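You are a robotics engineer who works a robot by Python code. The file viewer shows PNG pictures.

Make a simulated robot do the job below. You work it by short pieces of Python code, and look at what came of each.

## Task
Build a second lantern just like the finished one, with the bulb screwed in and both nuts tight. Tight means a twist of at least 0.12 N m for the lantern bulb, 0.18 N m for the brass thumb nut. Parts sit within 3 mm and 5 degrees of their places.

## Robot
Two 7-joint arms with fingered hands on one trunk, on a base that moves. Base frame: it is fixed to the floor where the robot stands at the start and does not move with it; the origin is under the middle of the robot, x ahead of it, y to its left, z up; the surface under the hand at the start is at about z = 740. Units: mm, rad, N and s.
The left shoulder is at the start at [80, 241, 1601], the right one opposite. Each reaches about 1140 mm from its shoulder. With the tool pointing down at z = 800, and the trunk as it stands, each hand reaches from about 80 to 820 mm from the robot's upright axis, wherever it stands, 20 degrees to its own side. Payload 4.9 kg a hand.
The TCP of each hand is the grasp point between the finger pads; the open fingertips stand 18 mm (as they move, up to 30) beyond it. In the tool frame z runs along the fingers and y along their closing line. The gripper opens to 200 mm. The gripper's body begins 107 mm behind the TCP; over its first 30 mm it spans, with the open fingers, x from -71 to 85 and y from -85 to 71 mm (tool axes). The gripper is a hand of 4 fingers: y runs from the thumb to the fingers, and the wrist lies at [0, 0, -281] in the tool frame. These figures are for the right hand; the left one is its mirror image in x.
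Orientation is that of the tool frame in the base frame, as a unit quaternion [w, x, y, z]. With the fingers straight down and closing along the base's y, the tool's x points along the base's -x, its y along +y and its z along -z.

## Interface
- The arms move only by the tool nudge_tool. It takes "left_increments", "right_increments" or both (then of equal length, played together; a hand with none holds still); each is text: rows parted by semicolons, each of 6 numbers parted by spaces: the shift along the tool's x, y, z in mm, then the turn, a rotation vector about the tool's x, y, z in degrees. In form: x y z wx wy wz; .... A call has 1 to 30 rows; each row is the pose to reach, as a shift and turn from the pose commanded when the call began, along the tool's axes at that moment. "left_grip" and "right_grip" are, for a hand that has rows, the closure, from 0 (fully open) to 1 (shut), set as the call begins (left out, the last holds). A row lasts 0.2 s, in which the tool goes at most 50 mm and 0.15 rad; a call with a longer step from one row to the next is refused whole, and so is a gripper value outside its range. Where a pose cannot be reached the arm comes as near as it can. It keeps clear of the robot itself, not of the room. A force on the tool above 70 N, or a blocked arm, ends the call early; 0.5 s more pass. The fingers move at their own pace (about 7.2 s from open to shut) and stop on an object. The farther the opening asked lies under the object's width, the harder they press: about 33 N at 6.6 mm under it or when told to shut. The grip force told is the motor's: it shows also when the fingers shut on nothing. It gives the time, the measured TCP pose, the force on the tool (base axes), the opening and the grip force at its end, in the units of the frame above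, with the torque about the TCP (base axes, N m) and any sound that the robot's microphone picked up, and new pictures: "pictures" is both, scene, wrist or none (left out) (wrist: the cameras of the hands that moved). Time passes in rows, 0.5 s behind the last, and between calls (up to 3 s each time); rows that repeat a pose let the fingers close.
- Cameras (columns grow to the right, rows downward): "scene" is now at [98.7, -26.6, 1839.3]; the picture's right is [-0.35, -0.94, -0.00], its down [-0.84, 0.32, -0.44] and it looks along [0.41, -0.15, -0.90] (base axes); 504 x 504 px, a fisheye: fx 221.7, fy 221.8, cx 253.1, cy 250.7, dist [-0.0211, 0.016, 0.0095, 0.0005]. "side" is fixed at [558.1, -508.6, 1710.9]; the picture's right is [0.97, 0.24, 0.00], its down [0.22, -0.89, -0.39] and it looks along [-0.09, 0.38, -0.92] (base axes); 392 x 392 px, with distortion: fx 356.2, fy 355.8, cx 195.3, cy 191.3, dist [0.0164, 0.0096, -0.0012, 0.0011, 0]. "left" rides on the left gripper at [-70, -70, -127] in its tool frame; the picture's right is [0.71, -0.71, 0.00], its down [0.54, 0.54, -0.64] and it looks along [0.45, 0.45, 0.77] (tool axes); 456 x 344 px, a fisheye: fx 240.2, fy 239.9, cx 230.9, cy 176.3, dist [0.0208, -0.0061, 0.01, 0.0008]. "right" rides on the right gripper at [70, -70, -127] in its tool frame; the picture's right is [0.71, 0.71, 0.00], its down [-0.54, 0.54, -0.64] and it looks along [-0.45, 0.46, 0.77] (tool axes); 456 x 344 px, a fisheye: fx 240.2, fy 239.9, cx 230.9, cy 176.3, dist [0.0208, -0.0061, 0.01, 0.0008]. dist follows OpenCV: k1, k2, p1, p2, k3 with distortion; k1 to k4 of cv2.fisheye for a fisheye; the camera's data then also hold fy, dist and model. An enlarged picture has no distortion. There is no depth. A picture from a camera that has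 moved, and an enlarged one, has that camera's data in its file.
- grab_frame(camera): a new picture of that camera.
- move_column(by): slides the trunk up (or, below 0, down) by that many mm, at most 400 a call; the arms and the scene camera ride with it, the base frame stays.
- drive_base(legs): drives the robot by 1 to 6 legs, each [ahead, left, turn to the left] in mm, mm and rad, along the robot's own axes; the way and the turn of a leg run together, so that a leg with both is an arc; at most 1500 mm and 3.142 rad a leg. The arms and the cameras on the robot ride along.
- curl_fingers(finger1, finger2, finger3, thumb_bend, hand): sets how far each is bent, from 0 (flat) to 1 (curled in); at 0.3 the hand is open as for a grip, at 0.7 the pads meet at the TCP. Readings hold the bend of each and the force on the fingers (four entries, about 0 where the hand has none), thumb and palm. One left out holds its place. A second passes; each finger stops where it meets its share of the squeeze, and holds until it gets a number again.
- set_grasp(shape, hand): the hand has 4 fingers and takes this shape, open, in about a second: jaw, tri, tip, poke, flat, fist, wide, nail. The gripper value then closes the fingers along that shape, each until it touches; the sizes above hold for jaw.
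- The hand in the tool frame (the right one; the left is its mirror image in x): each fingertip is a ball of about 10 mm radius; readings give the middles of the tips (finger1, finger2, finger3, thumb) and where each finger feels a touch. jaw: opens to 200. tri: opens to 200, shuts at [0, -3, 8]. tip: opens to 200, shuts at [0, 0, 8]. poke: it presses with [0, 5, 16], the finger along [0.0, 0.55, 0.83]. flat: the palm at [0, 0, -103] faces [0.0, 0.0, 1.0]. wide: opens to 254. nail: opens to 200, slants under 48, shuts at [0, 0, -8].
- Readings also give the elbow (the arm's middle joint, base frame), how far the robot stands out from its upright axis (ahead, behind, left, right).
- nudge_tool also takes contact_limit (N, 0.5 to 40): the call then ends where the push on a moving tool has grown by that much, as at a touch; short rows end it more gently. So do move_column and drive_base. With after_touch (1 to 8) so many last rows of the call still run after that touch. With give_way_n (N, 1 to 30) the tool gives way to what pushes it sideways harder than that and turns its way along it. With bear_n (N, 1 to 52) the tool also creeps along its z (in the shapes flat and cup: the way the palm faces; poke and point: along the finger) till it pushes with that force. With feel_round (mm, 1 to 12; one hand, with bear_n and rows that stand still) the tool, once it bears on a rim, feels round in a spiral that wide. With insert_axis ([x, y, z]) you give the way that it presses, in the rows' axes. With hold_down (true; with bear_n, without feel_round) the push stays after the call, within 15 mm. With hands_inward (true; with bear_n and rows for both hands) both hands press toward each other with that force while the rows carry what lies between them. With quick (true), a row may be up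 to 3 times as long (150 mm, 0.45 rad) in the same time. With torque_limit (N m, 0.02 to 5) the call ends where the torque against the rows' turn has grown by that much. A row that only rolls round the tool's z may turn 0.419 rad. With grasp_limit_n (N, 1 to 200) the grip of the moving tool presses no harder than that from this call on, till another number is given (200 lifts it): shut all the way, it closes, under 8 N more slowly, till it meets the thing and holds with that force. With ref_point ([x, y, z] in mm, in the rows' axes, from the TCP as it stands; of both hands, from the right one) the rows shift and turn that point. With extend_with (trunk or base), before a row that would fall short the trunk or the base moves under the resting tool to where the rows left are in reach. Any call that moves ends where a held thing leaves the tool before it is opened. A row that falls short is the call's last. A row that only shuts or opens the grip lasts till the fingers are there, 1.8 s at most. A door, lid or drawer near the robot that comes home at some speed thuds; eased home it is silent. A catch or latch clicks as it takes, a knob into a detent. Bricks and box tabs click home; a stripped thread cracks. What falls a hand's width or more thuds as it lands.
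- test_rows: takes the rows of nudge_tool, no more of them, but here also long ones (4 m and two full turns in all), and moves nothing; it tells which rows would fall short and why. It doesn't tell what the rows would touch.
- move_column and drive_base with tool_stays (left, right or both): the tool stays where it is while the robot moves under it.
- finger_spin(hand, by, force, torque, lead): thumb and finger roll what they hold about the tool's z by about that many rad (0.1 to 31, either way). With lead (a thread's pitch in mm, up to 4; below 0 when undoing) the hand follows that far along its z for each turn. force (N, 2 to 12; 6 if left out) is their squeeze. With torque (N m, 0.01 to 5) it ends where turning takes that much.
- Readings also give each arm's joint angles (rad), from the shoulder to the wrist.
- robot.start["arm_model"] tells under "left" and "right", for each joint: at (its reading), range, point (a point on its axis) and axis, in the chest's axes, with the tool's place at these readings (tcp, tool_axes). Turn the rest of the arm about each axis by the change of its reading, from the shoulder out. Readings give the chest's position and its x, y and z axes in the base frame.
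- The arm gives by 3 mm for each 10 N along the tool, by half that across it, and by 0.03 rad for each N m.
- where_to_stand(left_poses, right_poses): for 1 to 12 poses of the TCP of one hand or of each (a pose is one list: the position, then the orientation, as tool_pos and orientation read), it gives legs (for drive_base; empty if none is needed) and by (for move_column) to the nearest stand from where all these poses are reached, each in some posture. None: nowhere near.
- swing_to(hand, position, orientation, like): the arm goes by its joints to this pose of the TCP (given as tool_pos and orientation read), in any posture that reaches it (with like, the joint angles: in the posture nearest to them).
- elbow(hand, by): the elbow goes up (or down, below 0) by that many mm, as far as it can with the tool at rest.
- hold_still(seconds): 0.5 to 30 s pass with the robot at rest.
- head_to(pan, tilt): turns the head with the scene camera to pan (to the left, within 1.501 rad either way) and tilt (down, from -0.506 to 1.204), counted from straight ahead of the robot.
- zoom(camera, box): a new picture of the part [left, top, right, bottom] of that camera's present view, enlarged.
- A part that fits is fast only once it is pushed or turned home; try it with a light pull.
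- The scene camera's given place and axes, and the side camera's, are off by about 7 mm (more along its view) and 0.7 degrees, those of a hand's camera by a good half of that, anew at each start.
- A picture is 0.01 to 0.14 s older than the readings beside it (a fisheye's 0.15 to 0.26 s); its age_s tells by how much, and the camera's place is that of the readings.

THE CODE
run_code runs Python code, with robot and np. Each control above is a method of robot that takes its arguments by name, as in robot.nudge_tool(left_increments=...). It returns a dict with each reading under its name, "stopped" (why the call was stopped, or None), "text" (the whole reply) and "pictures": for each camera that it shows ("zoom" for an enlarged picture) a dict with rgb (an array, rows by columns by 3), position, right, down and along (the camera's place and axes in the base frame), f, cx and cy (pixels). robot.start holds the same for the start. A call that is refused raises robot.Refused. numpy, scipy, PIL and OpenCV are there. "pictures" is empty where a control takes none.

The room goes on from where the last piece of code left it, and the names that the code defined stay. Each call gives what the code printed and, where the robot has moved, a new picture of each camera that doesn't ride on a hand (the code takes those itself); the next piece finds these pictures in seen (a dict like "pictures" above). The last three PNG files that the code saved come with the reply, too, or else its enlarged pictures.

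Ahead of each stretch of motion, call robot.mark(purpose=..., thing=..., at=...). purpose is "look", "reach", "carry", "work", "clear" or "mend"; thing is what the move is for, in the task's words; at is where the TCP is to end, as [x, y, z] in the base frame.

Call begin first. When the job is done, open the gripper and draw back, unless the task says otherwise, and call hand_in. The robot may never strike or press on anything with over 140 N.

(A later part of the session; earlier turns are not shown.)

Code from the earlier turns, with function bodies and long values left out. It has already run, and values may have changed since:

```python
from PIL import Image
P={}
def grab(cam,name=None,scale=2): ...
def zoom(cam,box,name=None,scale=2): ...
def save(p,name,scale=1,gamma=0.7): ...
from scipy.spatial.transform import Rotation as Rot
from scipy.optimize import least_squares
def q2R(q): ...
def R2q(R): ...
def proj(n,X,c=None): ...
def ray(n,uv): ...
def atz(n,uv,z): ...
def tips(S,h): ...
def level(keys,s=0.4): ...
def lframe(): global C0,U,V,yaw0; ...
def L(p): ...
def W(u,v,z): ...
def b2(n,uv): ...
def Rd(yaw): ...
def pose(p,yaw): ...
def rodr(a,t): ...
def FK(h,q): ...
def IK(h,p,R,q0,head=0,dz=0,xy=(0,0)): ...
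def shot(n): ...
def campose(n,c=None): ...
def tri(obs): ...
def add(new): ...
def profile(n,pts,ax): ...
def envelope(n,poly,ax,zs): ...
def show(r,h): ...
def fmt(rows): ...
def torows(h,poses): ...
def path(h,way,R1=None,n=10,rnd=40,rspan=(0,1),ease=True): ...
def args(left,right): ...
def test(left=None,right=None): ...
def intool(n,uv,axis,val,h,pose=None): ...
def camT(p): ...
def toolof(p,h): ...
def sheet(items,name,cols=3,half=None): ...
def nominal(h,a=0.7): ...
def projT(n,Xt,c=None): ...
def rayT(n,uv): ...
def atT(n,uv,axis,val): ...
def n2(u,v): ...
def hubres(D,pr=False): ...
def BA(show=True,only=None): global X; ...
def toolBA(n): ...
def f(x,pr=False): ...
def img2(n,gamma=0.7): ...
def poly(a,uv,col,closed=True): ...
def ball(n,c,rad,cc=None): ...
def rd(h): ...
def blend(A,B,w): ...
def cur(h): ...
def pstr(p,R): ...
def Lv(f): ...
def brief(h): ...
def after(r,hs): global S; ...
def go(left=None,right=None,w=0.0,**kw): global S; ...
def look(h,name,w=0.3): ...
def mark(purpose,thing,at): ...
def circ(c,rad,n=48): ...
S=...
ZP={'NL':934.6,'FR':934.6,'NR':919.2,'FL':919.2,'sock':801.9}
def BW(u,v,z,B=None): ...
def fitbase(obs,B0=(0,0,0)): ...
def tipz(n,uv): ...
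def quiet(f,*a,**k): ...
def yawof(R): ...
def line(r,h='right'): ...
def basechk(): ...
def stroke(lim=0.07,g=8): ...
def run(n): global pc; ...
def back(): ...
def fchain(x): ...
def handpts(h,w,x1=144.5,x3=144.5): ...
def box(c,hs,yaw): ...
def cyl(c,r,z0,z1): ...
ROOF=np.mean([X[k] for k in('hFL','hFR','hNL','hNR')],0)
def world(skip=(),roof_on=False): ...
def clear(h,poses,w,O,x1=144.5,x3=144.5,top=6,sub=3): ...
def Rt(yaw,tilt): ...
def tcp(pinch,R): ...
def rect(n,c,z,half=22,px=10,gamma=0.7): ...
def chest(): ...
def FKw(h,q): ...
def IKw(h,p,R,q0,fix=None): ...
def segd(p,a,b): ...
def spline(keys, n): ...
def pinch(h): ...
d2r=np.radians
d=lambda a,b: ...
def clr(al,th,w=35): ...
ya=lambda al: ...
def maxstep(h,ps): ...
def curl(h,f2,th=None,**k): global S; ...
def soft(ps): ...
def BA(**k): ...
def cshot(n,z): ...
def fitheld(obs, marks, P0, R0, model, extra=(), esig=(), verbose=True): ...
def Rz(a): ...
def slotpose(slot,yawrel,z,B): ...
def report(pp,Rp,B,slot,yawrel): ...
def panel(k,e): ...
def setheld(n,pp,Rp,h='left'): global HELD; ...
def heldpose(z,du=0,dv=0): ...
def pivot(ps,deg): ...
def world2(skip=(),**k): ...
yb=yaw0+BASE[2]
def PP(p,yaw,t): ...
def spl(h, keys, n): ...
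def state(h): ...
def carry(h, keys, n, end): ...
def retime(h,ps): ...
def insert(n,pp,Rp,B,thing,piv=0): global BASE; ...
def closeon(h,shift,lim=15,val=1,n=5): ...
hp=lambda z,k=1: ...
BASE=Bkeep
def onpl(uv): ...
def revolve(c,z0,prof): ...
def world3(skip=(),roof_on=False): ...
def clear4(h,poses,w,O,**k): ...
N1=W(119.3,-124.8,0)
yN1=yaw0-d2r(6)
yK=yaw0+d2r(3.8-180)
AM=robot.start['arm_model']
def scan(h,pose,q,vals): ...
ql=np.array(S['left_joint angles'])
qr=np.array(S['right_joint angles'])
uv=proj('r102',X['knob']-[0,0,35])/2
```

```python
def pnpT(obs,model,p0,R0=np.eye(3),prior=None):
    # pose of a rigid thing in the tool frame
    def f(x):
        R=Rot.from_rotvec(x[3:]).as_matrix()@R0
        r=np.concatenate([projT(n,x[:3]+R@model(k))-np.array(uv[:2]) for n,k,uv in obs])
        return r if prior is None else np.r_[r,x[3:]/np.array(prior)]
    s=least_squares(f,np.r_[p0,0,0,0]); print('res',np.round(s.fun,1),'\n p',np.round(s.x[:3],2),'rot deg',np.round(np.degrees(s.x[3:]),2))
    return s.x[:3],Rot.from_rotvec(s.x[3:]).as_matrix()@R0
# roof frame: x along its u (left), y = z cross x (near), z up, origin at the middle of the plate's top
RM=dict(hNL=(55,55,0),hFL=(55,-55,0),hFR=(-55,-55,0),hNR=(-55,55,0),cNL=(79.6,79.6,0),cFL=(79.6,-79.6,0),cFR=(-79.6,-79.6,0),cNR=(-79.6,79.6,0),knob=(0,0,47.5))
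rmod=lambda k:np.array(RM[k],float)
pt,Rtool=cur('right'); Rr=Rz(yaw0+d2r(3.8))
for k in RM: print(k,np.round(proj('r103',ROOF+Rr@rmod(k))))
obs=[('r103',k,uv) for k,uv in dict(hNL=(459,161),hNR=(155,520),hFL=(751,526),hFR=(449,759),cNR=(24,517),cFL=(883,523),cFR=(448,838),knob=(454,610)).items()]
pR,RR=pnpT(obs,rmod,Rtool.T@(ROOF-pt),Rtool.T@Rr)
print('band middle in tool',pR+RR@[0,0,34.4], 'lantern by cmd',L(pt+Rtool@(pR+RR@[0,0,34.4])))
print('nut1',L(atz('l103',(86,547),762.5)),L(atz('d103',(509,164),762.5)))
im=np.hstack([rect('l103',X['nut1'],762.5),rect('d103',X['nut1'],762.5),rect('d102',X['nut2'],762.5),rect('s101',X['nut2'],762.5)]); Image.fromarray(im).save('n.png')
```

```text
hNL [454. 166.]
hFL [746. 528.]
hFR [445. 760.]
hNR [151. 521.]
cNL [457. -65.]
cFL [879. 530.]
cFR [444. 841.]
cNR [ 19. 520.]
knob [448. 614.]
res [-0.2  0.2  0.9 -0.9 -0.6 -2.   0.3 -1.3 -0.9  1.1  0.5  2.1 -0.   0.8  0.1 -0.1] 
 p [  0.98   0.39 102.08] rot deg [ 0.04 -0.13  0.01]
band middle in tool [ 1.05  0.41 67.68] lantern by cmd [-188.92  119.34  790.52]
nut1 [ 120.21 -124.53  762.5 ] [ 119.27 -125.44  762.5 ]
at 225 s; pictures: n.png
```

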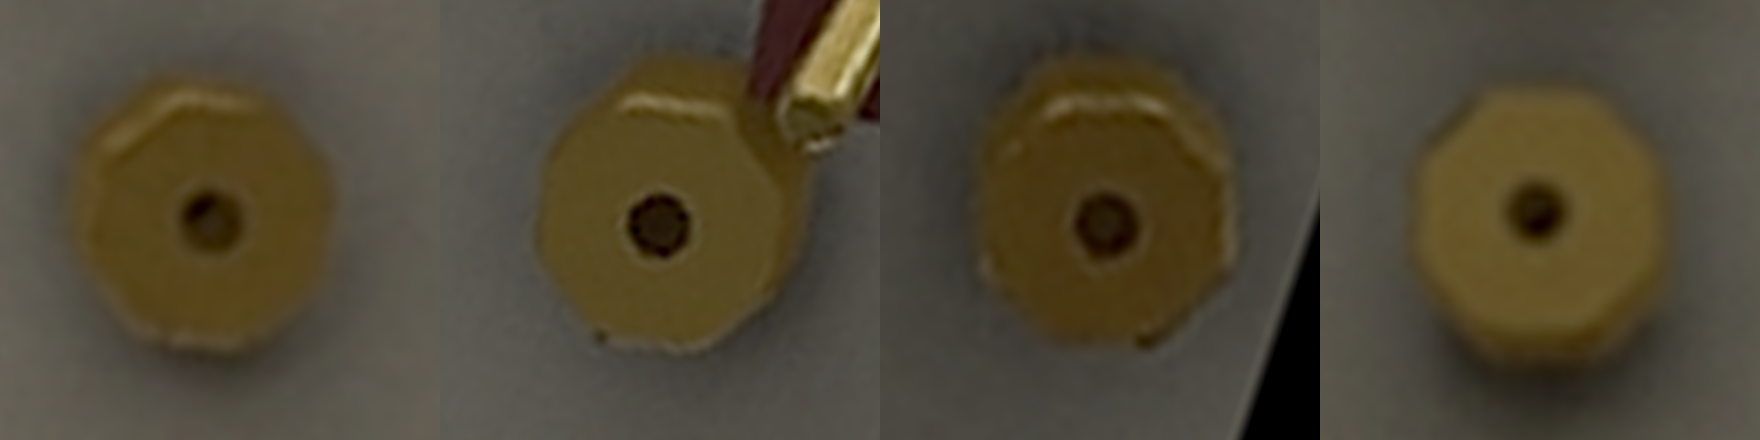

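```python
tgL=PP(W(119.4,-124.9,771),yN1,0); tgR=PP(W(-189.2,119.3,790.3),yK,0)
mark('reach','brass thumb nut',tgL[0])
r=robot.set_grasp(shape='jaw',hand='left'); after(r,[])
pl=path('left',[tgL[0]],tgL[1],n=27); pr=path('right',[tgR[0]],tgR[1],n=27)
go(left=pl,right=pr,left_grip=0.81)
print(S['left_fingertips'],S['right_fingertips'],L(S['left_elbow']),L(S['right_elbow']))
grab('left','l104'); 
zoom('left',[176,105,286,215],'l105')
zoom('right',[136,60,326,250],'r104')
```

```text
t 225.8 stopped None
t 231.6 stopped None
left read L [ 120.7  -123.58  778.8 ] yaw -5.97 lean [-0.15  0.06] | cmd L [ 119.4 -124.9  779.2] yaw -6.00 lean [-0. -0.]
   F [-0.42 -0.44 -1.4 ] M [-0.03  0.   -0.05] w 37.5 gf 0.0 [0.0, 0.1, 0.0, 0.0, 0.0, 0.0] tips [0.2, 27.7, 7.8] [0.4, -29.2, 8.7] q [-0.91  1.02  2.44  1.63 -0.77 -0.9   1.45]
right read L [-189.61  120.58  802.1 ] yaw -176.21 lean [-0.25  0.04] | cmd L [-189.2  119.3  798.5] yaw -176.20 lean [0. 0.]
   F [0.85 0.53 0.3 ] M [-0.    0.02 -0.02] w 40.0 gf 0.0 [0.0, 0.1, 0.1, 0.0, 0.0, 0.1] tips [-0.8, 29.5, 8.2] [-0.2, -29.0, 8.5] q [ 0.74  0.48 -1.54  1.32  0.49 -1.36  0.93]
[[-29.0, -0.1, 8.6], [0.2, 27.7, 7.8], [29.0, -0.3, 7.5], [0.4, -29.2, 8.7]] [[29.9, -1.1, 7.8], [-0.8, 29.5, 8.2], [-28.9, 0.1, 8.2], [-0.2, -29.0, 8.5]] [-182.33 -156.94 1341.9 ] [-511.01 -115.48 1205.  ]
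at 232 s; pictures: scene, side, l104.png, l105.png, r104.png
```

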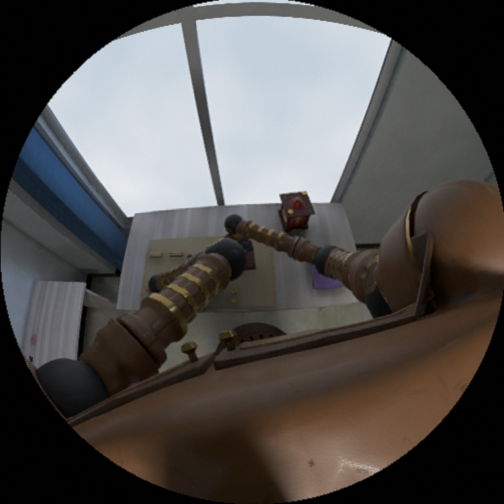

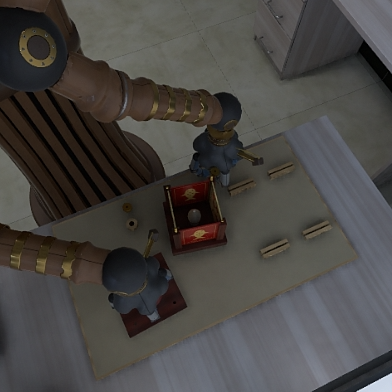

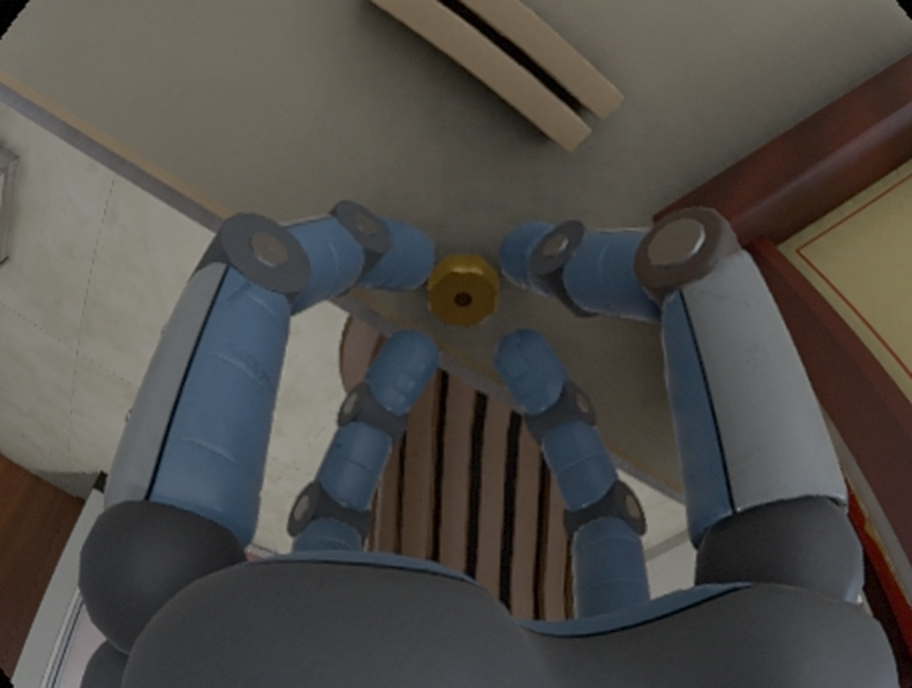

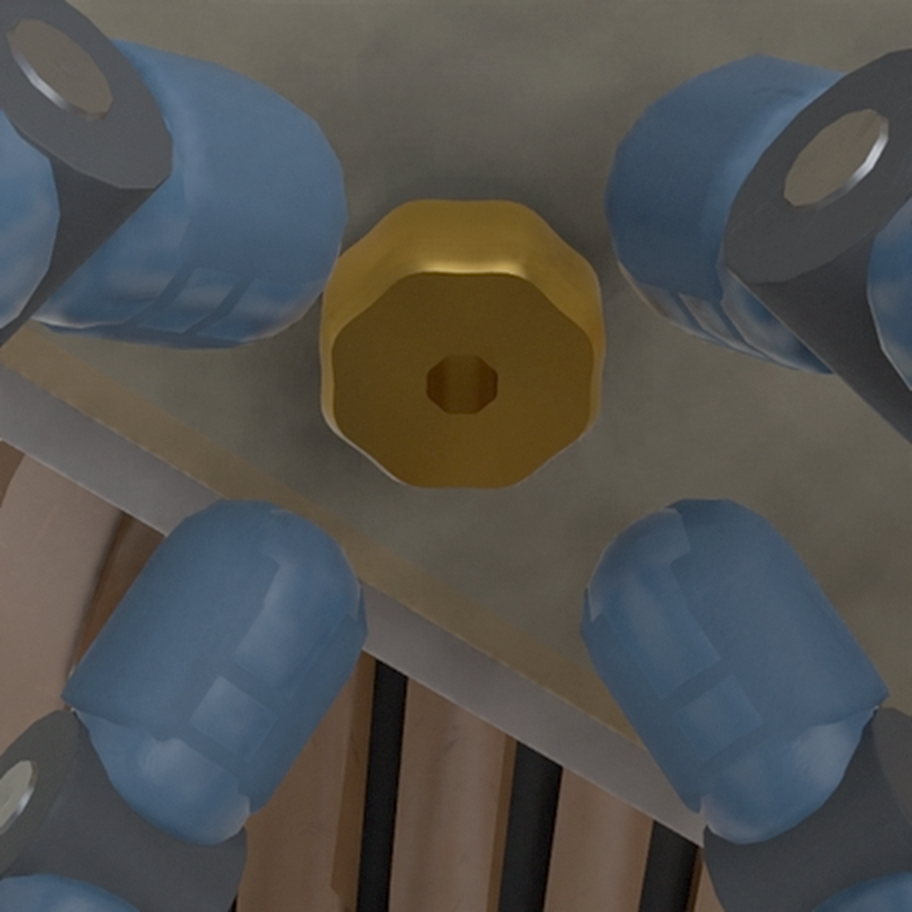

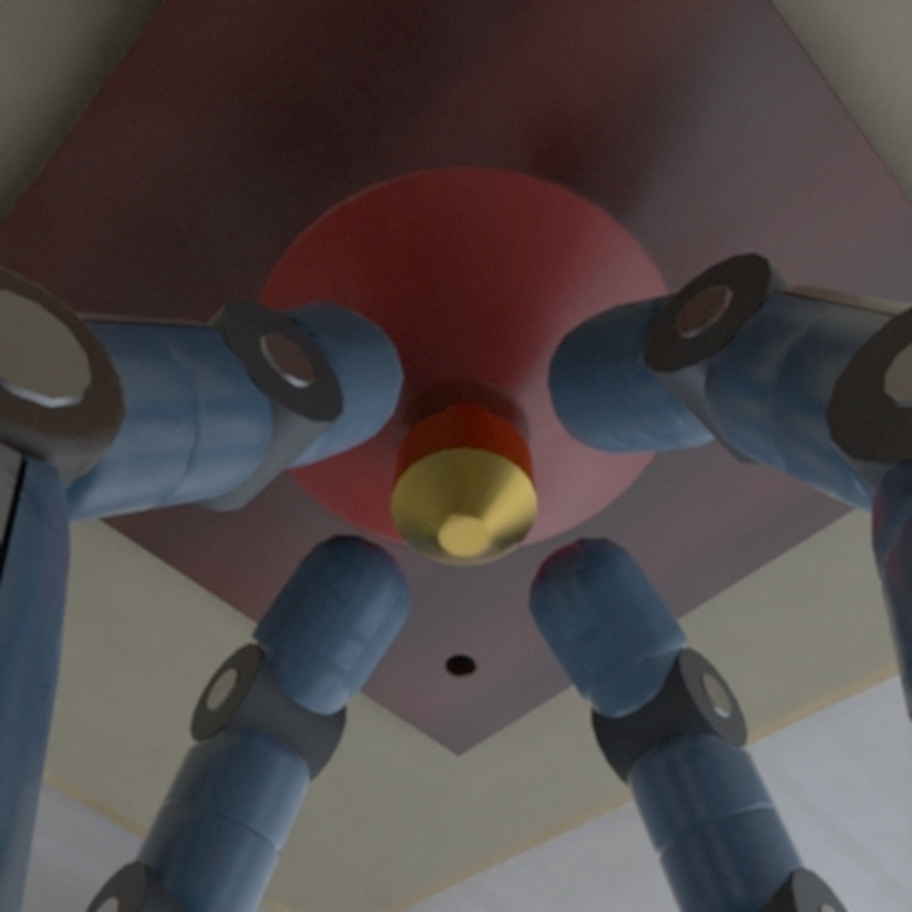

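```python
zoom('right',[70,20,400,260],'r105')
print('nut1 top in tool',[np.round(atT('l105',(462,384),2,z),2) for z in (15.5,16.5,17.5)])
for uv in [(331,370),(593,372),(415,275),(521,275),(412,486),(510,486)]: print(np.round(atT('l105',uv,2,16.5),2))
print('knob',[np.round(atT('r104',(463,535),2,z),2) for z in (-5,-3,-1)])
print(pstr(*toolof(P['l104'],'left')))
```

```text
nut1 top in tool [array([-1.15,  0.1 , 15.5 ]), array([-0.67,  0.57, 16.5 ]), array([-0.19,  1.04, 17.5 ])]
[-10.02   7.72  16.5 ]
[ 6.74 -8.56 16.5 ]
[-11.46  -4.54  16.5 ]
[ -4.99 -10.94  16.5 ]
[ 4.08 11.96 16.5 ]
[10.6   5.52 16.5 ]
knob [array([ 0.99, -1.75, -5.  ]), array([-0.12, -0.62, -3.  ]), array([-1.23,  0.5 , -1.  ])]
L [ 119.01 -124.61  779.14] yaw -5.96 lean [-0.12  0.22]
at 232 s; pictures: r105.png
```

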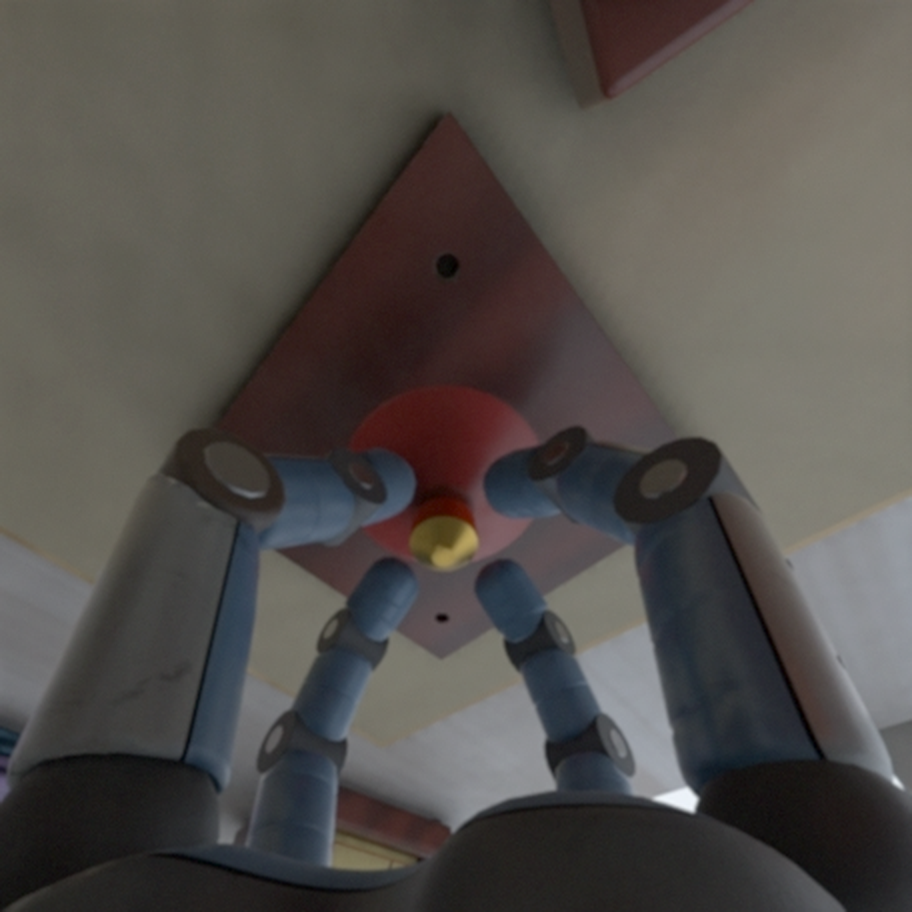

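```python
p,R=cur('left'); tg=p+R@[-0.5,0.5,12.0]
mark('reach','brass thumb nut',tg)
pr0,Rr0=cur('right'); tr=pr0+Rr0@[0,-0.5,1.5]
go(left=path('left',[tg],n=5),right=path('right',[tr],n=5),contact_limit=3)
go(left=[cur('left')]*4,right=[cur('right')]*4,left_grip=1,right_grip=1,grasp_limit_n=12)
for h in ('left','right'): print(S[h+'_fingertips'],S[h+'_touch'])
zoom('left',[176,105,286,215],'l106')
zoom('right',[70,20,400,260],'r106')
```

```text
t 233.2 stopped stopped in row 5 (left hand): the force on the tool changed by as much as was asked; the commanded pose now lies on the row's line, as far along as the tool got
left read L [ 120.46 -123.27  769.  ] yaw -6.00 lean [-0.08  0.21] | cmd L [ 120.46 -123.27  769.  ] yaw -6.00 lean [-0.08  0.21]
   F [0.58 0.07 1.1 ] M [0.01 0.03 0.01] w 37.7 gf 0.1 [0.7, 0.1, 0.0, 0.1, 0.7, 0.1] tips [0.2, 27.7, 7.8] [0.0, -29.3, 8.2] q [-0.96  0.97  2.41  1.6  -0.74 -0.93  1.52]
right read L [-189.71  118.74  798.9 ] yaw -176.21 lean [-0.11 -0.03] | cmd L [-189.71  118.74  798.9 ] yaw -176.21 lean [-0.11 -0.03]
   F [-0.33  1.26  0.  ] M [-0.02 -0.02  0.  ] w 40.0 gf 0.1 [0.0, 0.0, 0.0, 0.0, 0.0, 0.0] tips [-0.8, 29.5, 8.2] [-0.2, -29.0, 8.5] q [ 0.75  0.49 -1.55  1.32  0.49 -1.36  0.93]
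  * left_touch [[-27.1, 1.6, 19.8], None, None, [-1.0, -30.5, 19.9]]
  * stopped in row 5 (left hand) the force on the tool changed by as much as was asked; the commanded pose now lies on the row's line, as far along as the tool got
t 235.2 stopped None
left read L [ 120.2  -123.09  768.8 ] yaw -6.00 lean [-0.19  0.17] | cmd L [ 120.46 -123.27  769.  ] yaw -6.00 lean [-0.08  0.21]
   F [ 0.27 -0.68 -0.3 ] M [ 0.02 -0.02  0.02] w 20.2 gf 12.3 [10.4, 12.3, 9.5, 0.0, 10.5, 0.1] tips [0.0, 20.6, 8.0] [1.4, -18.5, 8.7] q [-0.96  0.97  2.41  1.6  -0.75 -0.93  1.52]
right read L [-189.73  118.6   798.5 ] yaw -176.21 lean [-0.11 -0.03] | cmd L [-189.71  118.74  798.9 ] yaw -176.21 lean [-0.11 -0.03]
   F [ 0.36 -0.48  0.3 ] M [0.04 0.02 0.03] w 18.9 gf 8.3 [7.9, 7.9, 6.9, 0.0, 8.2, 0.0] tips [0.0, 19.8, 8.0] [0.1, -18.8, 7.9] q [ 0.75  0.49 -1.55  1.32  0.5  -1.35  0.93]
  * left_mean force [0.6, 0.29, 1.39]
  * left_touch [[-12.3, -0.7, 8.3], [-0.3, 14.6, 7.8], [14.3, 1.8, 7.0], [2.3, -10.2, 8.4]]
  * right_mean force [0.04, 0.26, 0.0]
  * right_touch [[10.9, 0.9, 8.4], [0.2, 13.0, 8.4], [-12.1, 1.1, 8.1], [-0.1, -11.0, 8.4]]
[[-19.3, 0.1, 8.6], [0.0, 20.6, 8.0], [20.7, -0.6, 7.4], [1.4, -18.5, 8.7]] [[-12.3, -0.7, 8.3], [-0.3, 14.6, 7.8], [14.3, 1.8, 7.0], [2.3, -10.2, 8.4]]
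[[18.9, -0.2, 8.4], [0.0, 19.8, 8.0], [-18.7, 0.3, 7.8], [0.1, -18.8, 7.9]] [[10.9, 0.9, 8.4], [0.2, 13.0, 8.4], [-12.1, 1.1, 8.1], [-0.1, -11.0, 8.4]]
at 235 s; pictures: scene, side, l106.png, r106.png
```

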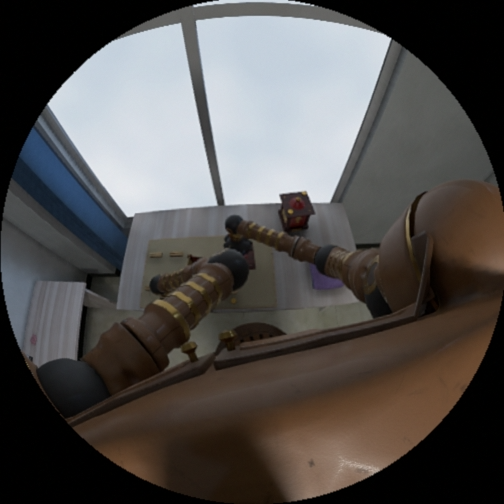

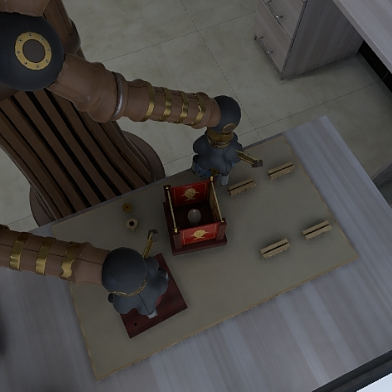

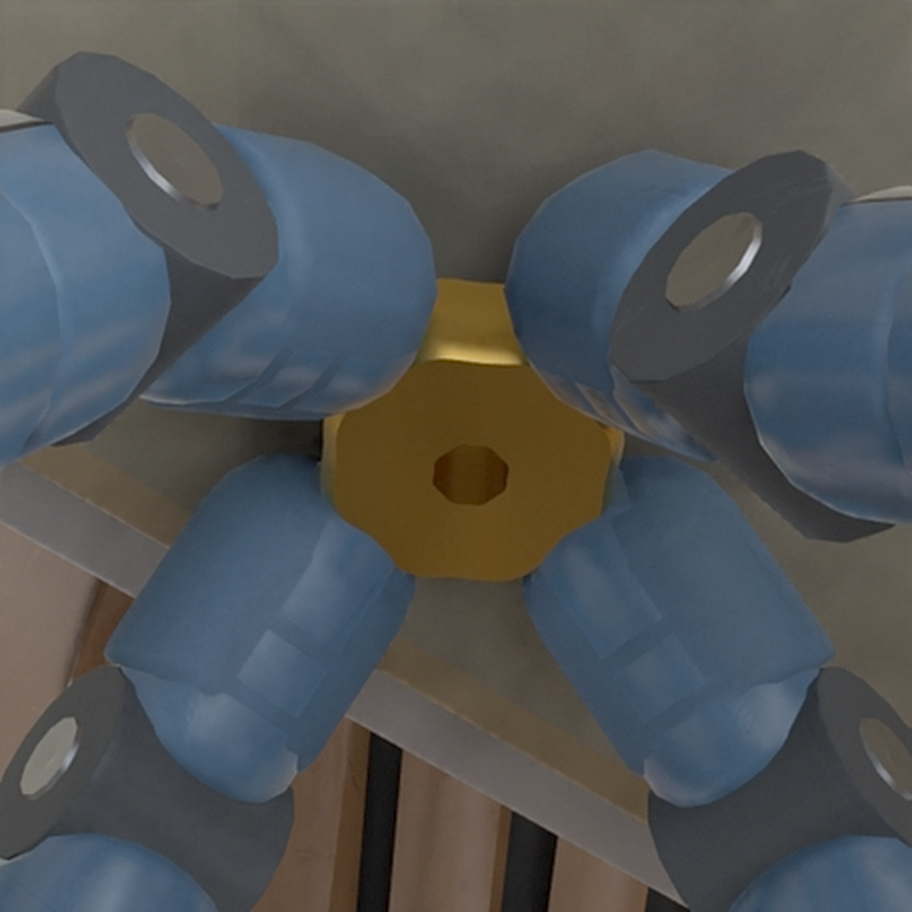

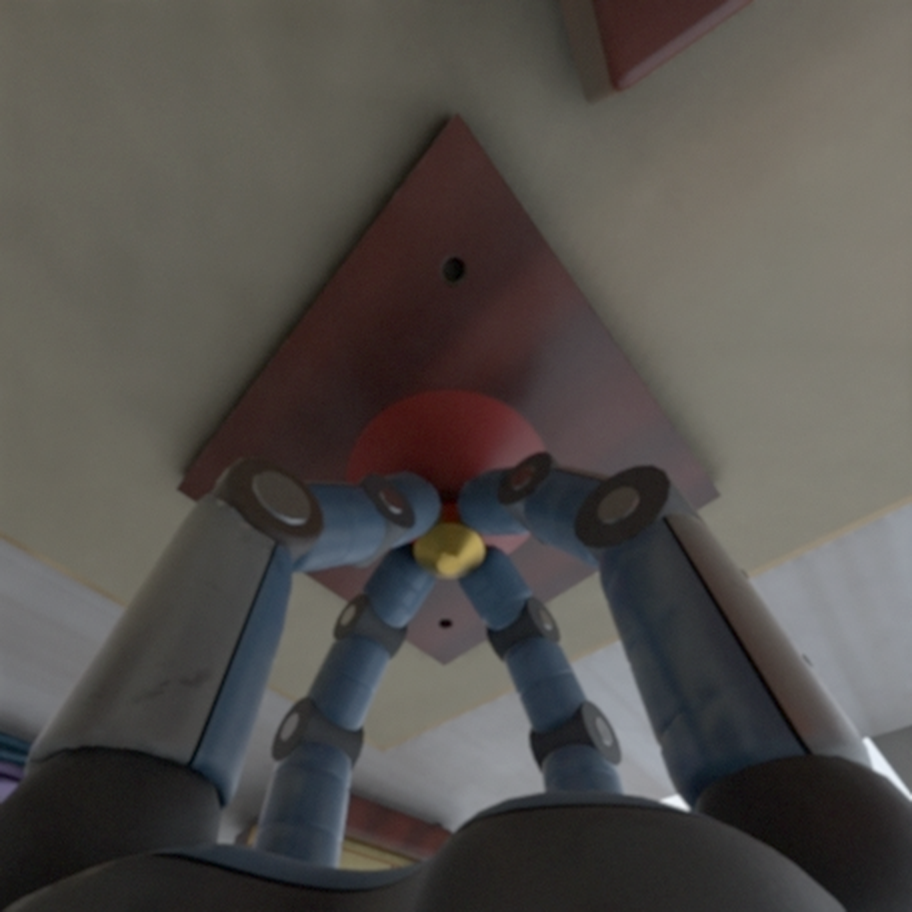

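```python
obs=[('r106',k,uv) for k,uv in dict(hNL=(454,270),hFR=(446,623),cNR=(177,490),cFL=(720,496),cFR=(445,665),cNL=(457,113),knob=(448,565)).items()]
pR,RR=pnpT(obs,rmod,np.array([0,0,43.]),RR)
print('nut1 top in tool',[np.round(atT('l106',(471,475),2,z),2) for z in (4.5,5.5,6.5)])
def roofpose(ztop,du=0,dv=0,dyaw=0):
    Rw=Rz(yaw0+BASE[2]+d2r(dyaw))@RR.T; return BW(du,dv,ztop)-Rw@pR,Rw
endR=roofpose(953)
print(pstr(*endR))
p0=pinch('right'); pe=endR[0]+endR[1]@[0,0,8.2]; ye=yaw0+BASE[2]-np.pi
keys=[(0.12,p0+[0,0,20],yK,0),(0.42,W(-186,116,965),yK-d2r(2),0),(0.58,W(-140,88,1008),yK-d2r(6),0),(0.86,W(-10,5,1003),ye,0),(1,pe,ye,0)]
pr=soft(carry('right',keys,17,endR))
q0=pinch('left')
pl=soft(spl('left',[(0.15,q0+[0,0,22],yN1,0),(0.55,W(175,-170,860),yN1,0),(1,W(190,-185,900),yN1,0)],17))
def roofclear(ps):
    g=np.linspace(-80,80,33); pts=np.array([(a,b,-8) for a in g for b in g]); O=world3(('roof','knob','table','nut1')); out=[]
    for p,R in ps:
        Q=p+(pR+pts@RR.T)@R.T; out.append(min((round(float(f(Q).min()),1),k) for k,f in O.items()))
    return out
print(roofclear(pr),maxstep('right',pr))
test(pl,pr)
```

```text
res [-0.6  1.  -0.5 -0.2 -0.3 -1.   0.9 -0.5 -0.5  0.3 -0.1  0.1  1.  -0. ] 
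 p [ 0.81  1.21 41.04] rot deg [-0.11  0.15  0.12]
nut1 top in tool [array([0.68, 0.93, 4.5 ]), array([1.21, 1.45, 5.5 ]), array([1.75, 1.97, 6.5 ])]
L [ -1.81  -2.52 994.04] yaw -191.37 lean [-0.01 -0.07]
[(23.0, 'base'), (23.0, 'base'), (24.8, 'base'), (35.5, 'postFR'), (34.3, 'postFR'), (32.7, 'postFR'), (32.0, 'postFR'), (30.1, 'studFR'), (26.6, 'studFR'), (31.7, 'studFR'), (31.4, 'studFR'), (30.7, 'studFR'), (29.5, 'studFR'), (27.9, 'studFR'), (25.5, 'studFR'), (18.8, 'studFR'), (10.2, 'studFR'), (9.6, 'studFR')] (np.float64(40.54680387544274), np.float64(0.044892705581830665))
every row is in reach
left fingertips at the last pose, as now bent (base frame): [[544.0, 51.0, 900.0], [517.0, 59.0, 900.0], [510.0, 30.0, 901.0], [538.0, 26.0, 900.0]]
right fingertips at the last pose, as now bent (base frame): [[506.0, -212.0, 986.0], [497.0, -238.0, 987.0], [472.0, -229.0, 987.0], [481.0, -204.0, 987.0]]
at 235 s; pictures: scene, side
```

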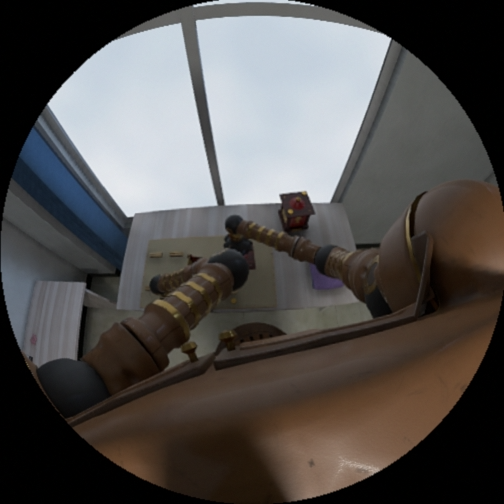

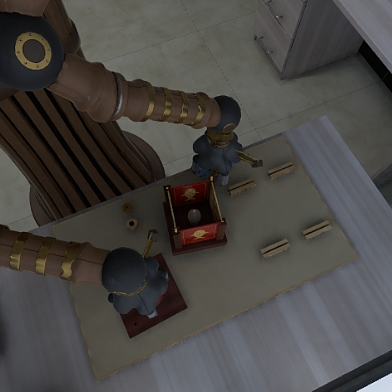

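```python
mark('carry','roof',endR[0])
go(left=pl,right=pr)
print(L(S['left_elbow']),L(S['right_elbow']))
zoom('right',[70,20,400,260],'r107')
uv=(236,70)
zoom('right',[200,35,276,111],'r108')
zoom('side',[150,150,250,250],'d107')
```

```text
t 240.0 stopped None
left read L [ 188.85 -185.14  907.1 ] yaw -6.00 lean [-0.19  0.17] | cmd L [ 190.  -185.   908.2] yaw -6.00 lean [0. 0.]
   F [ 0.06 -0.08 -0.9 ] M [-0.05 -0.03 -0.01] w 20.3 gf 12.5 [10.1, 13.1, 10.7, 0.1, 10.0, 0.0] tips [0.1, 21.8, 9.0] [1.4, -18.5, 8.7] q [-0.92  1.04  2.32  2.   -0.73 -1.25  1.28]
right read L [ -1.96  -2.   995.2 ] yaw -191.55 lean [ 0.35 -0.22] | cmd L [ -1.81  -2.52 994.04] yaw -191.37 lean [-0.01 -0.07]
   F [ 0.5 -0.5 -2.3] M [0.   0.03 0.02] w 19.4 gf 11.7 [10.5, 12.8, 8.5, 0.0, 11.6, 0.0] tips [-1.3, 20.1, 7.8] [0.4, -18.1, 7.1] q [ 0.26  0.53 -1.27  1.66  0.52 -1.79  1.62]
  * left_touch [[-12.2, 0.8, 8.3], [-0.7, 15.3, 7.8], [14.0, 1.3, 6.5], [2.2, -11.6, 7.9]]
  * right_touch [[12.1, 1.0, 8.5], [0.9, 13.1, 7.2], [-12.6, 1.2, 8.2], [1.0, -11.3, 7.6]]
[-192.2 -148.  1349.2] [-409.02  -89.3  1221.5 ]
at 240 s; pictures: scene, side, r107.png, r108.png, d107.png
```

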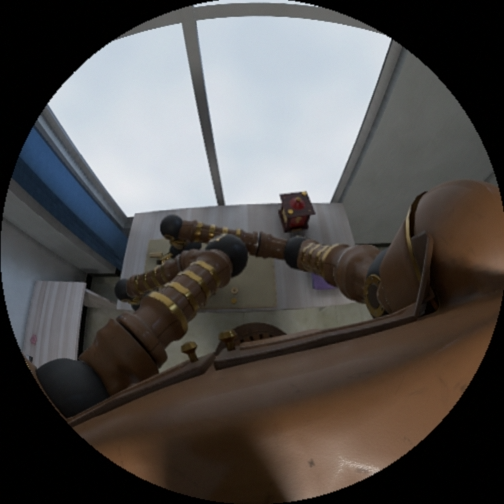

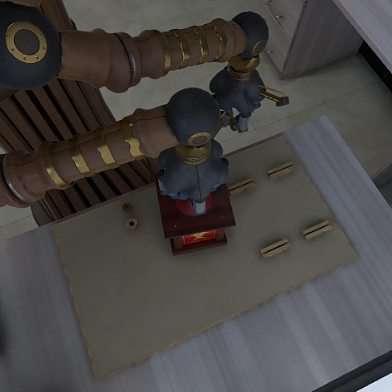

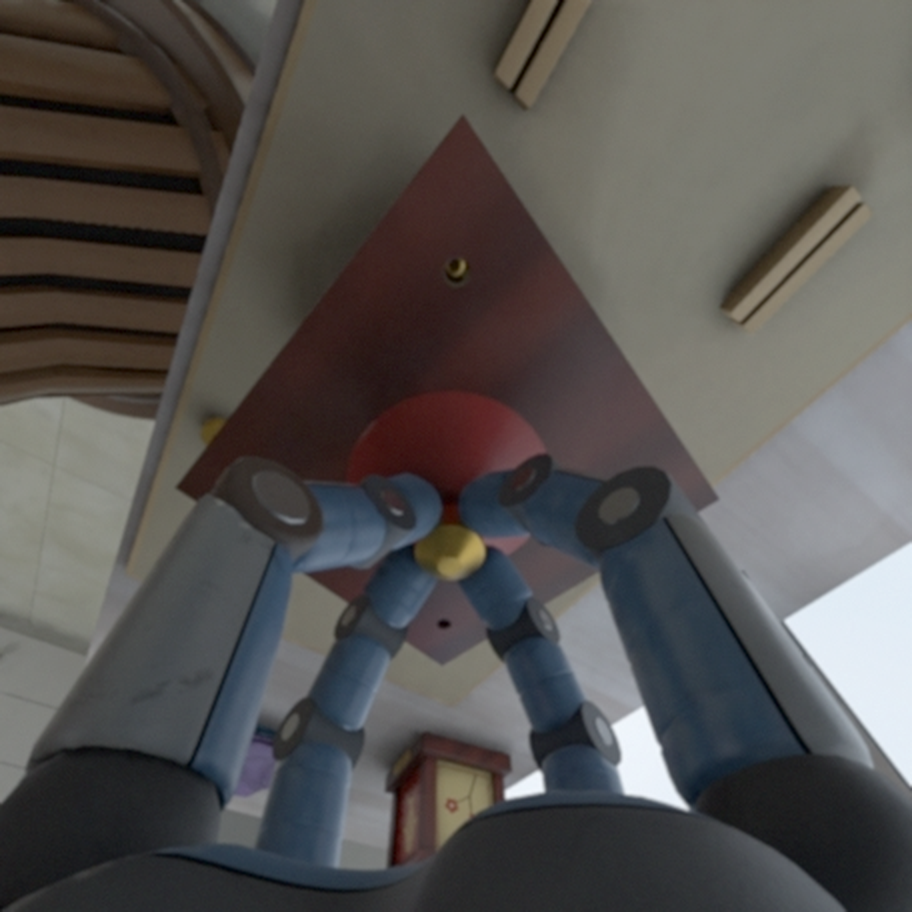

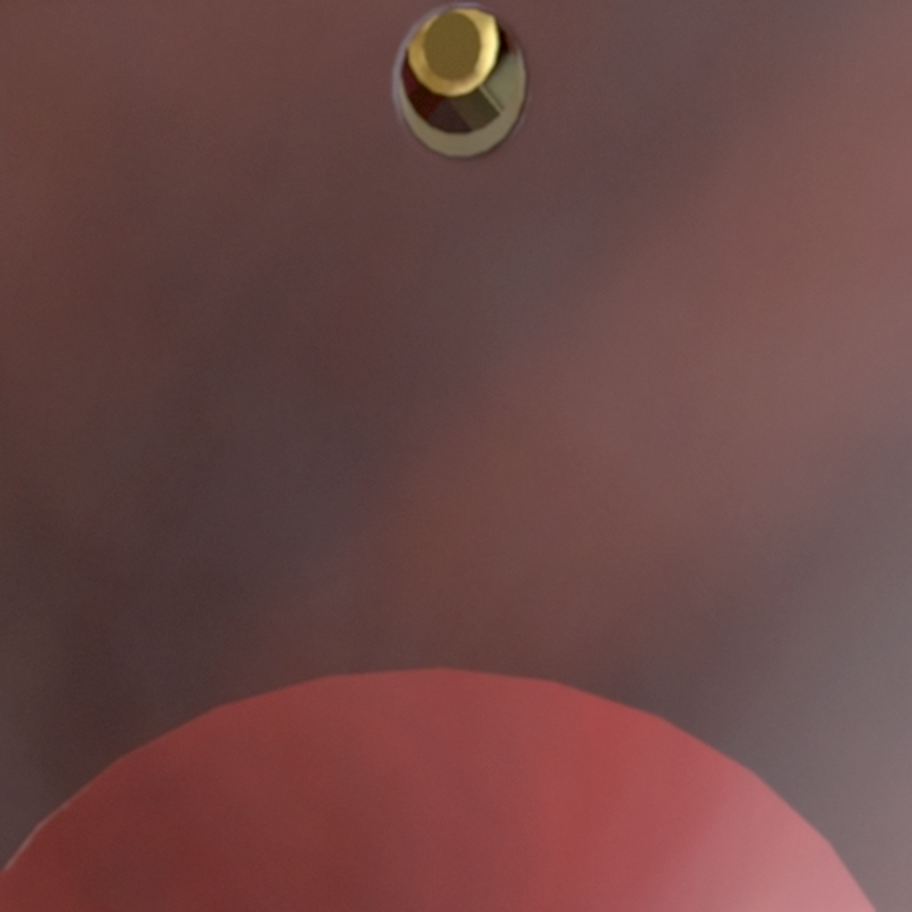

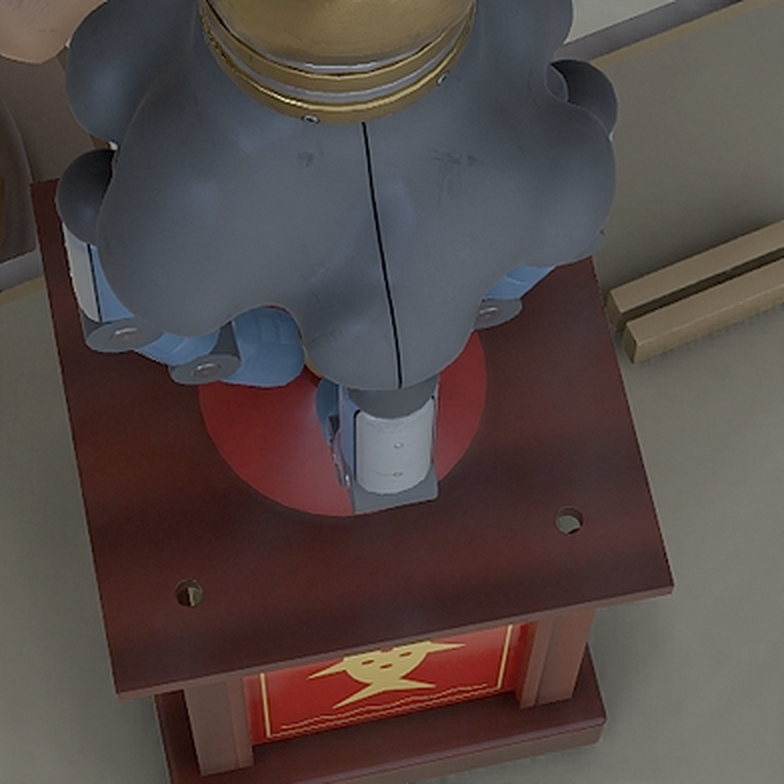

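```python
obs=[('r107',k,uv) for k,uv in dict(hNL=(457,271),hFR=(444,624),cNR=(176,487),cFL=(720,498),cFR=(443,665),cNL=(463,114),knob=(449,566)).items()]
pR,RR=pnpT(obs,rmod,pR,RR)
p,R=cur('right'); 
hz=(pR+RR@rmod('hNL'))[2]
hole=atT('r108',(462,82),2,hz)
for dz in (17,18.5,20):
    st=atT('r108',(453,46),2,hz+dz); print(dz,'stud-hole (lantern)',Lv(R@(st-hole)))
print('hole dia',np.linalg.norm(atT('r108',(401,82),2,hz)-atT('r108',(525,82),2,hz)),'stud flat',np.linalg.norm(atT('r108',(425,46),2,hz+18)-atT('r108',(481,46),2,hz+18)),np.linalg.norm(atT('r108',(408,50),2,hz+20)-atT('r108',(500,50),2,hz+20)))
print('roof yaw by cmd',np.degrees(np.arctan2((R@RR)[1,0],(R@RR)[0,0])-yaw0),'lean',np.degrees(Lv((R@RR)[:,2])))
zs=953.3
q={k:atz('d107',uv,zs) for k,uv in dict(hFR=(189.5,593.5),hFL=(569.5,521),cFR=(117,692),cFL=(674,585),cNR=(31,183)).items()}
s={k:atz('d103',uv,ZP[k]) for k,uv in dict(FL=(568,554),FR=(200.5,612),NR=(134,292),NL=(485,202)).items()}
for k in ('FR','FL'): print(k,'stud-hole',Lv(s[k]-q['h'+k]))
ang=lambda a:np.degrees(np.arctan2(a[1],a[0])-yaw0)
print('roof yaw',ang(q['hFL']-q['hFR']),ang(q['cFL']-q['cFR']),ang(q['cNR']-q['cFR'])-90,'len',np.linalg.norm(q['hFL']-q['hFR']),np.linalg.norm(q['cFL']-q['cFR']))
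fitbase([('d103',k,uv) for k,uv in dict(FL=(568,554),FR=(200.5,612),NR=(134,292),NL=(485,202)).items()],BASE)
```

```text
res [-0.1  0.6  0.2 -0.9 -0.1 -0.1  0.1  0.5 -0.4  0.6 -0.4 -0.3  0.7 -0.3] 
 p [ 0.87  1.43 40.86] rot deg [ 0.06 -0.01  0.65]
17 stud-hole (lantern) [ -0.36  -0.12 -17.  ]
18.5 stud-hole (lantern) [ -0.5    0.01 -18.5 ]
20 stud-hole (lantern) [ -0.64   0.14 -20.  ]
hole dia 7.709487295336557 stud flat 3.818550826701402 6.3460553176072
roof yaw by cmd -12.159659138269769 lean [-0.    0.06 57.3 ]
FR stud-hole [  2.05   0.76 -18.4 ]
FL stud-hole [  2.31  -0.19 -33.8 ]
roof yaw -12.312184475784758 -12.373163418707003 -12.463663222653196 len 109.87646179130402 159.23007309766595
base [-1.26 -1.14] -11.453406425657832 res [ 0.2  -0.22 -0.02  0.41 -0.18 -0.23 -0.    0.04]
at 240 s; pictures: none, as the robot has not moved
```

```python
p,R=cur('right'); c=p+R@pR; Q=Rz(d2r(0.85)); R1=Q@R; p1=c+Q@(p-c)+0.75*U+0.4*V
ps=[blend((p,R),(p1,R1),0.6),(p1,R1)]; ps=[(ps[0][0]-[0,0,2.5],ps[0][1]),(p1-[0,0,5.5],R1)]+[(p1-[0,0,d],R1) for d in (8,10,12,14.5,18,21.5,24,26,28,30,31.5,32.7,33.7,34.6,35.5)]
mark('carry','roof',p1-[0,0,32.5])
go(right=ps,contact_limit=4)
zoom('right',[70,20,400,260],'r109')
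zoom('side',[150,150,250,250],'d109')
```

```text
t 243.6 stopped stopped in row 16 (right hand): the force on the tool changed by as much as was asked; the commanded pose now lies on the row's line, as far along as the tool got
right read L [ -1.93  -1.22 963.5 ] yaw -190.72 lean [ 0.15 -0.06] | cmd L [ -1.93  -1.22 963.5 ] yaw -190.72 lean [ 0.15 -0.06]
   F [ 0.71 -0.59 -0.1 ] M [-0.05 -0.02  0.02] w 19.7 gf 11.7 [11.0, 13.9, 8.7, 0.0, 11.8, 0.1] tips [-1.3, 20.1, 7.8] [0.4, -18.1, 7.1] q [ 0.26  0.52 -1.3   1.59  0.5  -1.72  1.59]
  * left_touch [[-12.1, 1.5, 7.5], [-0.2, 14.8, 8.6], [14.0, 3.2, 6.3], [1.5, -10.6, 8.3]]
  * right_touch [[12.1, 0.9, 7.7], [-0.2, 12.4, 8.4], [-12.2, 0.9, 8.1], [-0.2, -10.9, 6.3]]
  * stopped in row 16 (right hand) the force on the tool changed by as much as was asked; the commanded pose now lies on the row's line, as far along as the tool got
at 244 s; pictures: scene, side, r109.png, d109.png
```

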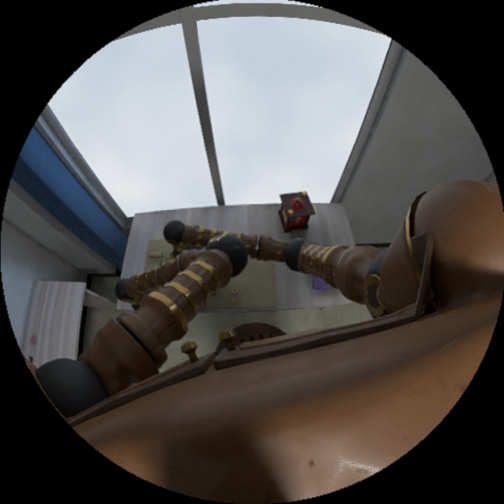

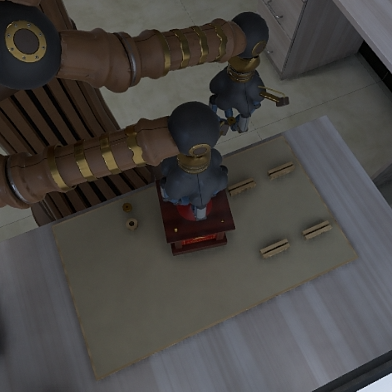

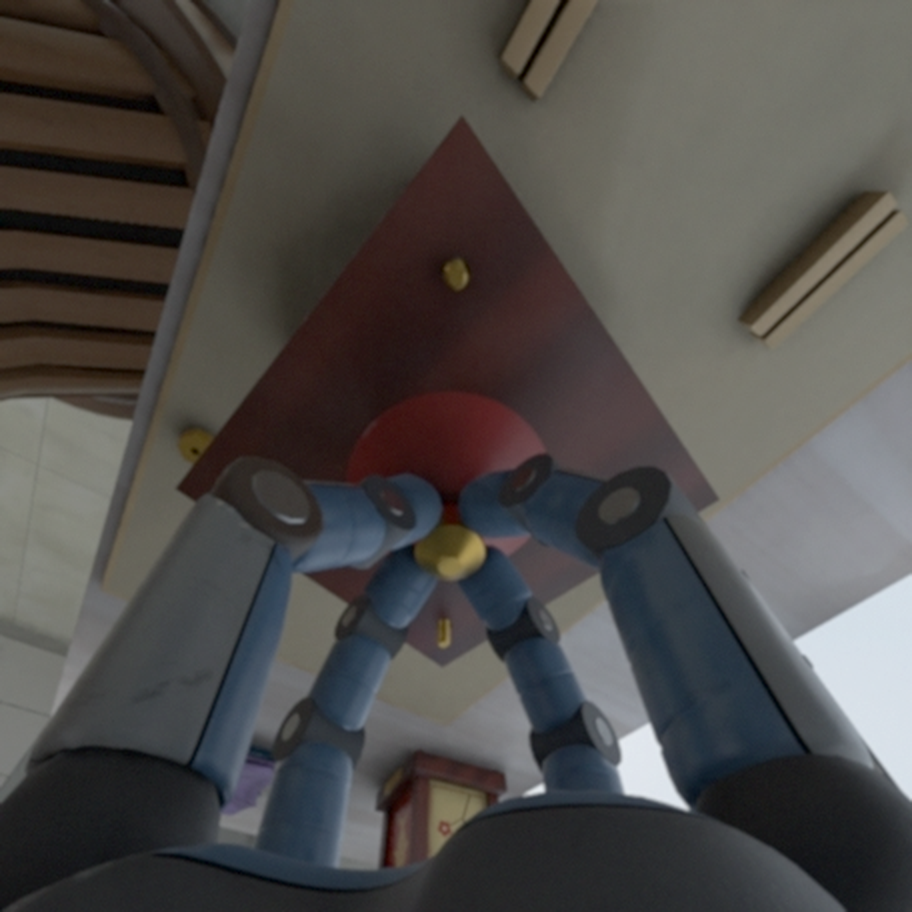

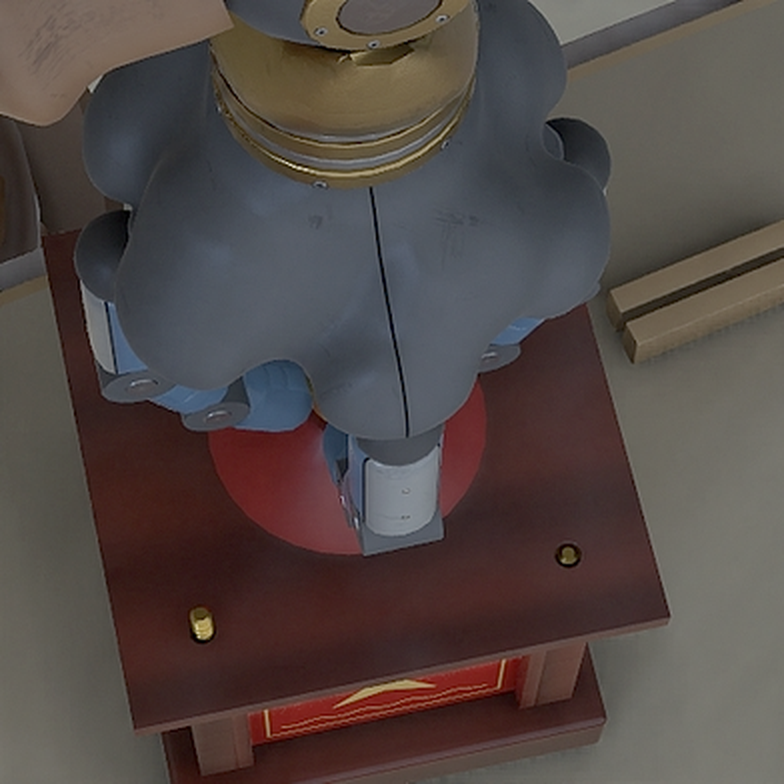

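```python
zoom('left',[176,105,286,215],'l110')
print(L(atz('r109',(195,448),762.4)))
p0,y0,t0=state('right'); y0=yaw0-d2r(190.7)
yN2=yaw0-d2r(46); N2=W(-155.5,-122.8,0)
keysR=[(0.14,p0+[0,0,32],y0+d2r(12),0),(0.30,W(-70,-25,1000),y0+d2r(40),0),(0.58,W(-175,-118,950),y0+d2r(92),0),(0.86,W(-158,-123,810),yN2-d2r(4),0),(1,N2+[0,0,772],yN2,0)]
pr=[cur('right')]*2+soft(retime('right',spl('right',keysR,22)))
NUTT={'left':np.array([1.05,1.4,19.7])}
yS=yaw0+d2r(70); RS=Rd(yS); endL=(BW(55,-55,934.9+12)-RS@NUTT['left'],RS)
pe=endL[0]+RS@[0,0,8.2]
n=len(pr)
pl=[cur('left')]*6+soft(spl('left',[(0.35,W(180,-172,965),yN1+d2r(25),0),(0.8,pe+Rz(yaw0)@[8,8,14],yS-d2r(3),0),(1,pe,yS,0)],n-7))
O=world3(('nut1',),True)
print(n,maxstep('right',pr),maxstep('left',pl))
print(clear4('right',pr[2:],38,O)); print(clear4('left',pl,22,O))
def handgap(pl,pr):
    out=[]
    _,A,ra=handpts('left',25,22.5,22.5); _,B,rb=handpts('right',38,29,29)
    for (p,R),(q,Q) in zip(pl,pr):
        a=p+A@R.T; b=q+B@Q.T; out.append(round(float((np.linalg.norm(a[:,None]-b[None],axis=2)-ra[:,None]-rb[None]).min())))
    return out
print(handgap(pl,pr))
test(pl,pr)
```

```text
[-152.9  -122.65  762.4 ]
27 (np.float64(27.30531865647127), np.float64(0.13283265957497903)) (np.float64(24.49916148923644), np.float64(0.11812400640909629))
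[('knob', (8.0, 'f12', 0.0)), ('nut2', (8.1, 'f22', 24.0)), ('ring', (12.0, 'th2', 24.0)), ('table', (14.5, 'f12', 24.0)), ('roof', (24.9, 'palm', 24.0)), ('postNR', (41.5, 'f30', 23.7))]
[('studNL', (18.4, 'f22', 26.0)), ('roof', (27.9, 'f12', 26.0)), ('knob', (33.6, 'f32', 26.0)), ('postNL', (37.5, 'f22', 26.0)), ('inA', (37.9, 'f32', 26.0)), ('inB', (38.0, 'f22', 26.0))]
[77, 77, 79, 83, 86, 94, 107, 126, 147, 157, 168, 185, 195, 198, 191, 181, 167, 149, 133, 116, 103, 99, 100, 102, 104, 106, 106]
every row is in reach
left fingertips at the last pose, as now bent (base frame): [[509.0, -129.0, 959.0], [495.0, -153.0, 959.0], [521.0, -167.0, 960.0], [533.0, -141.0, 959.0]]
right fingertips at the last pose, as now bent (base frame): [[275.0, -213.0, 772.0], [298.0, -198.0, 772.0], [313.0, -219.0, 772.0], [291.0, -235.0, 773.0]]
at 244 s; pictures: scene, side, l110.png
```

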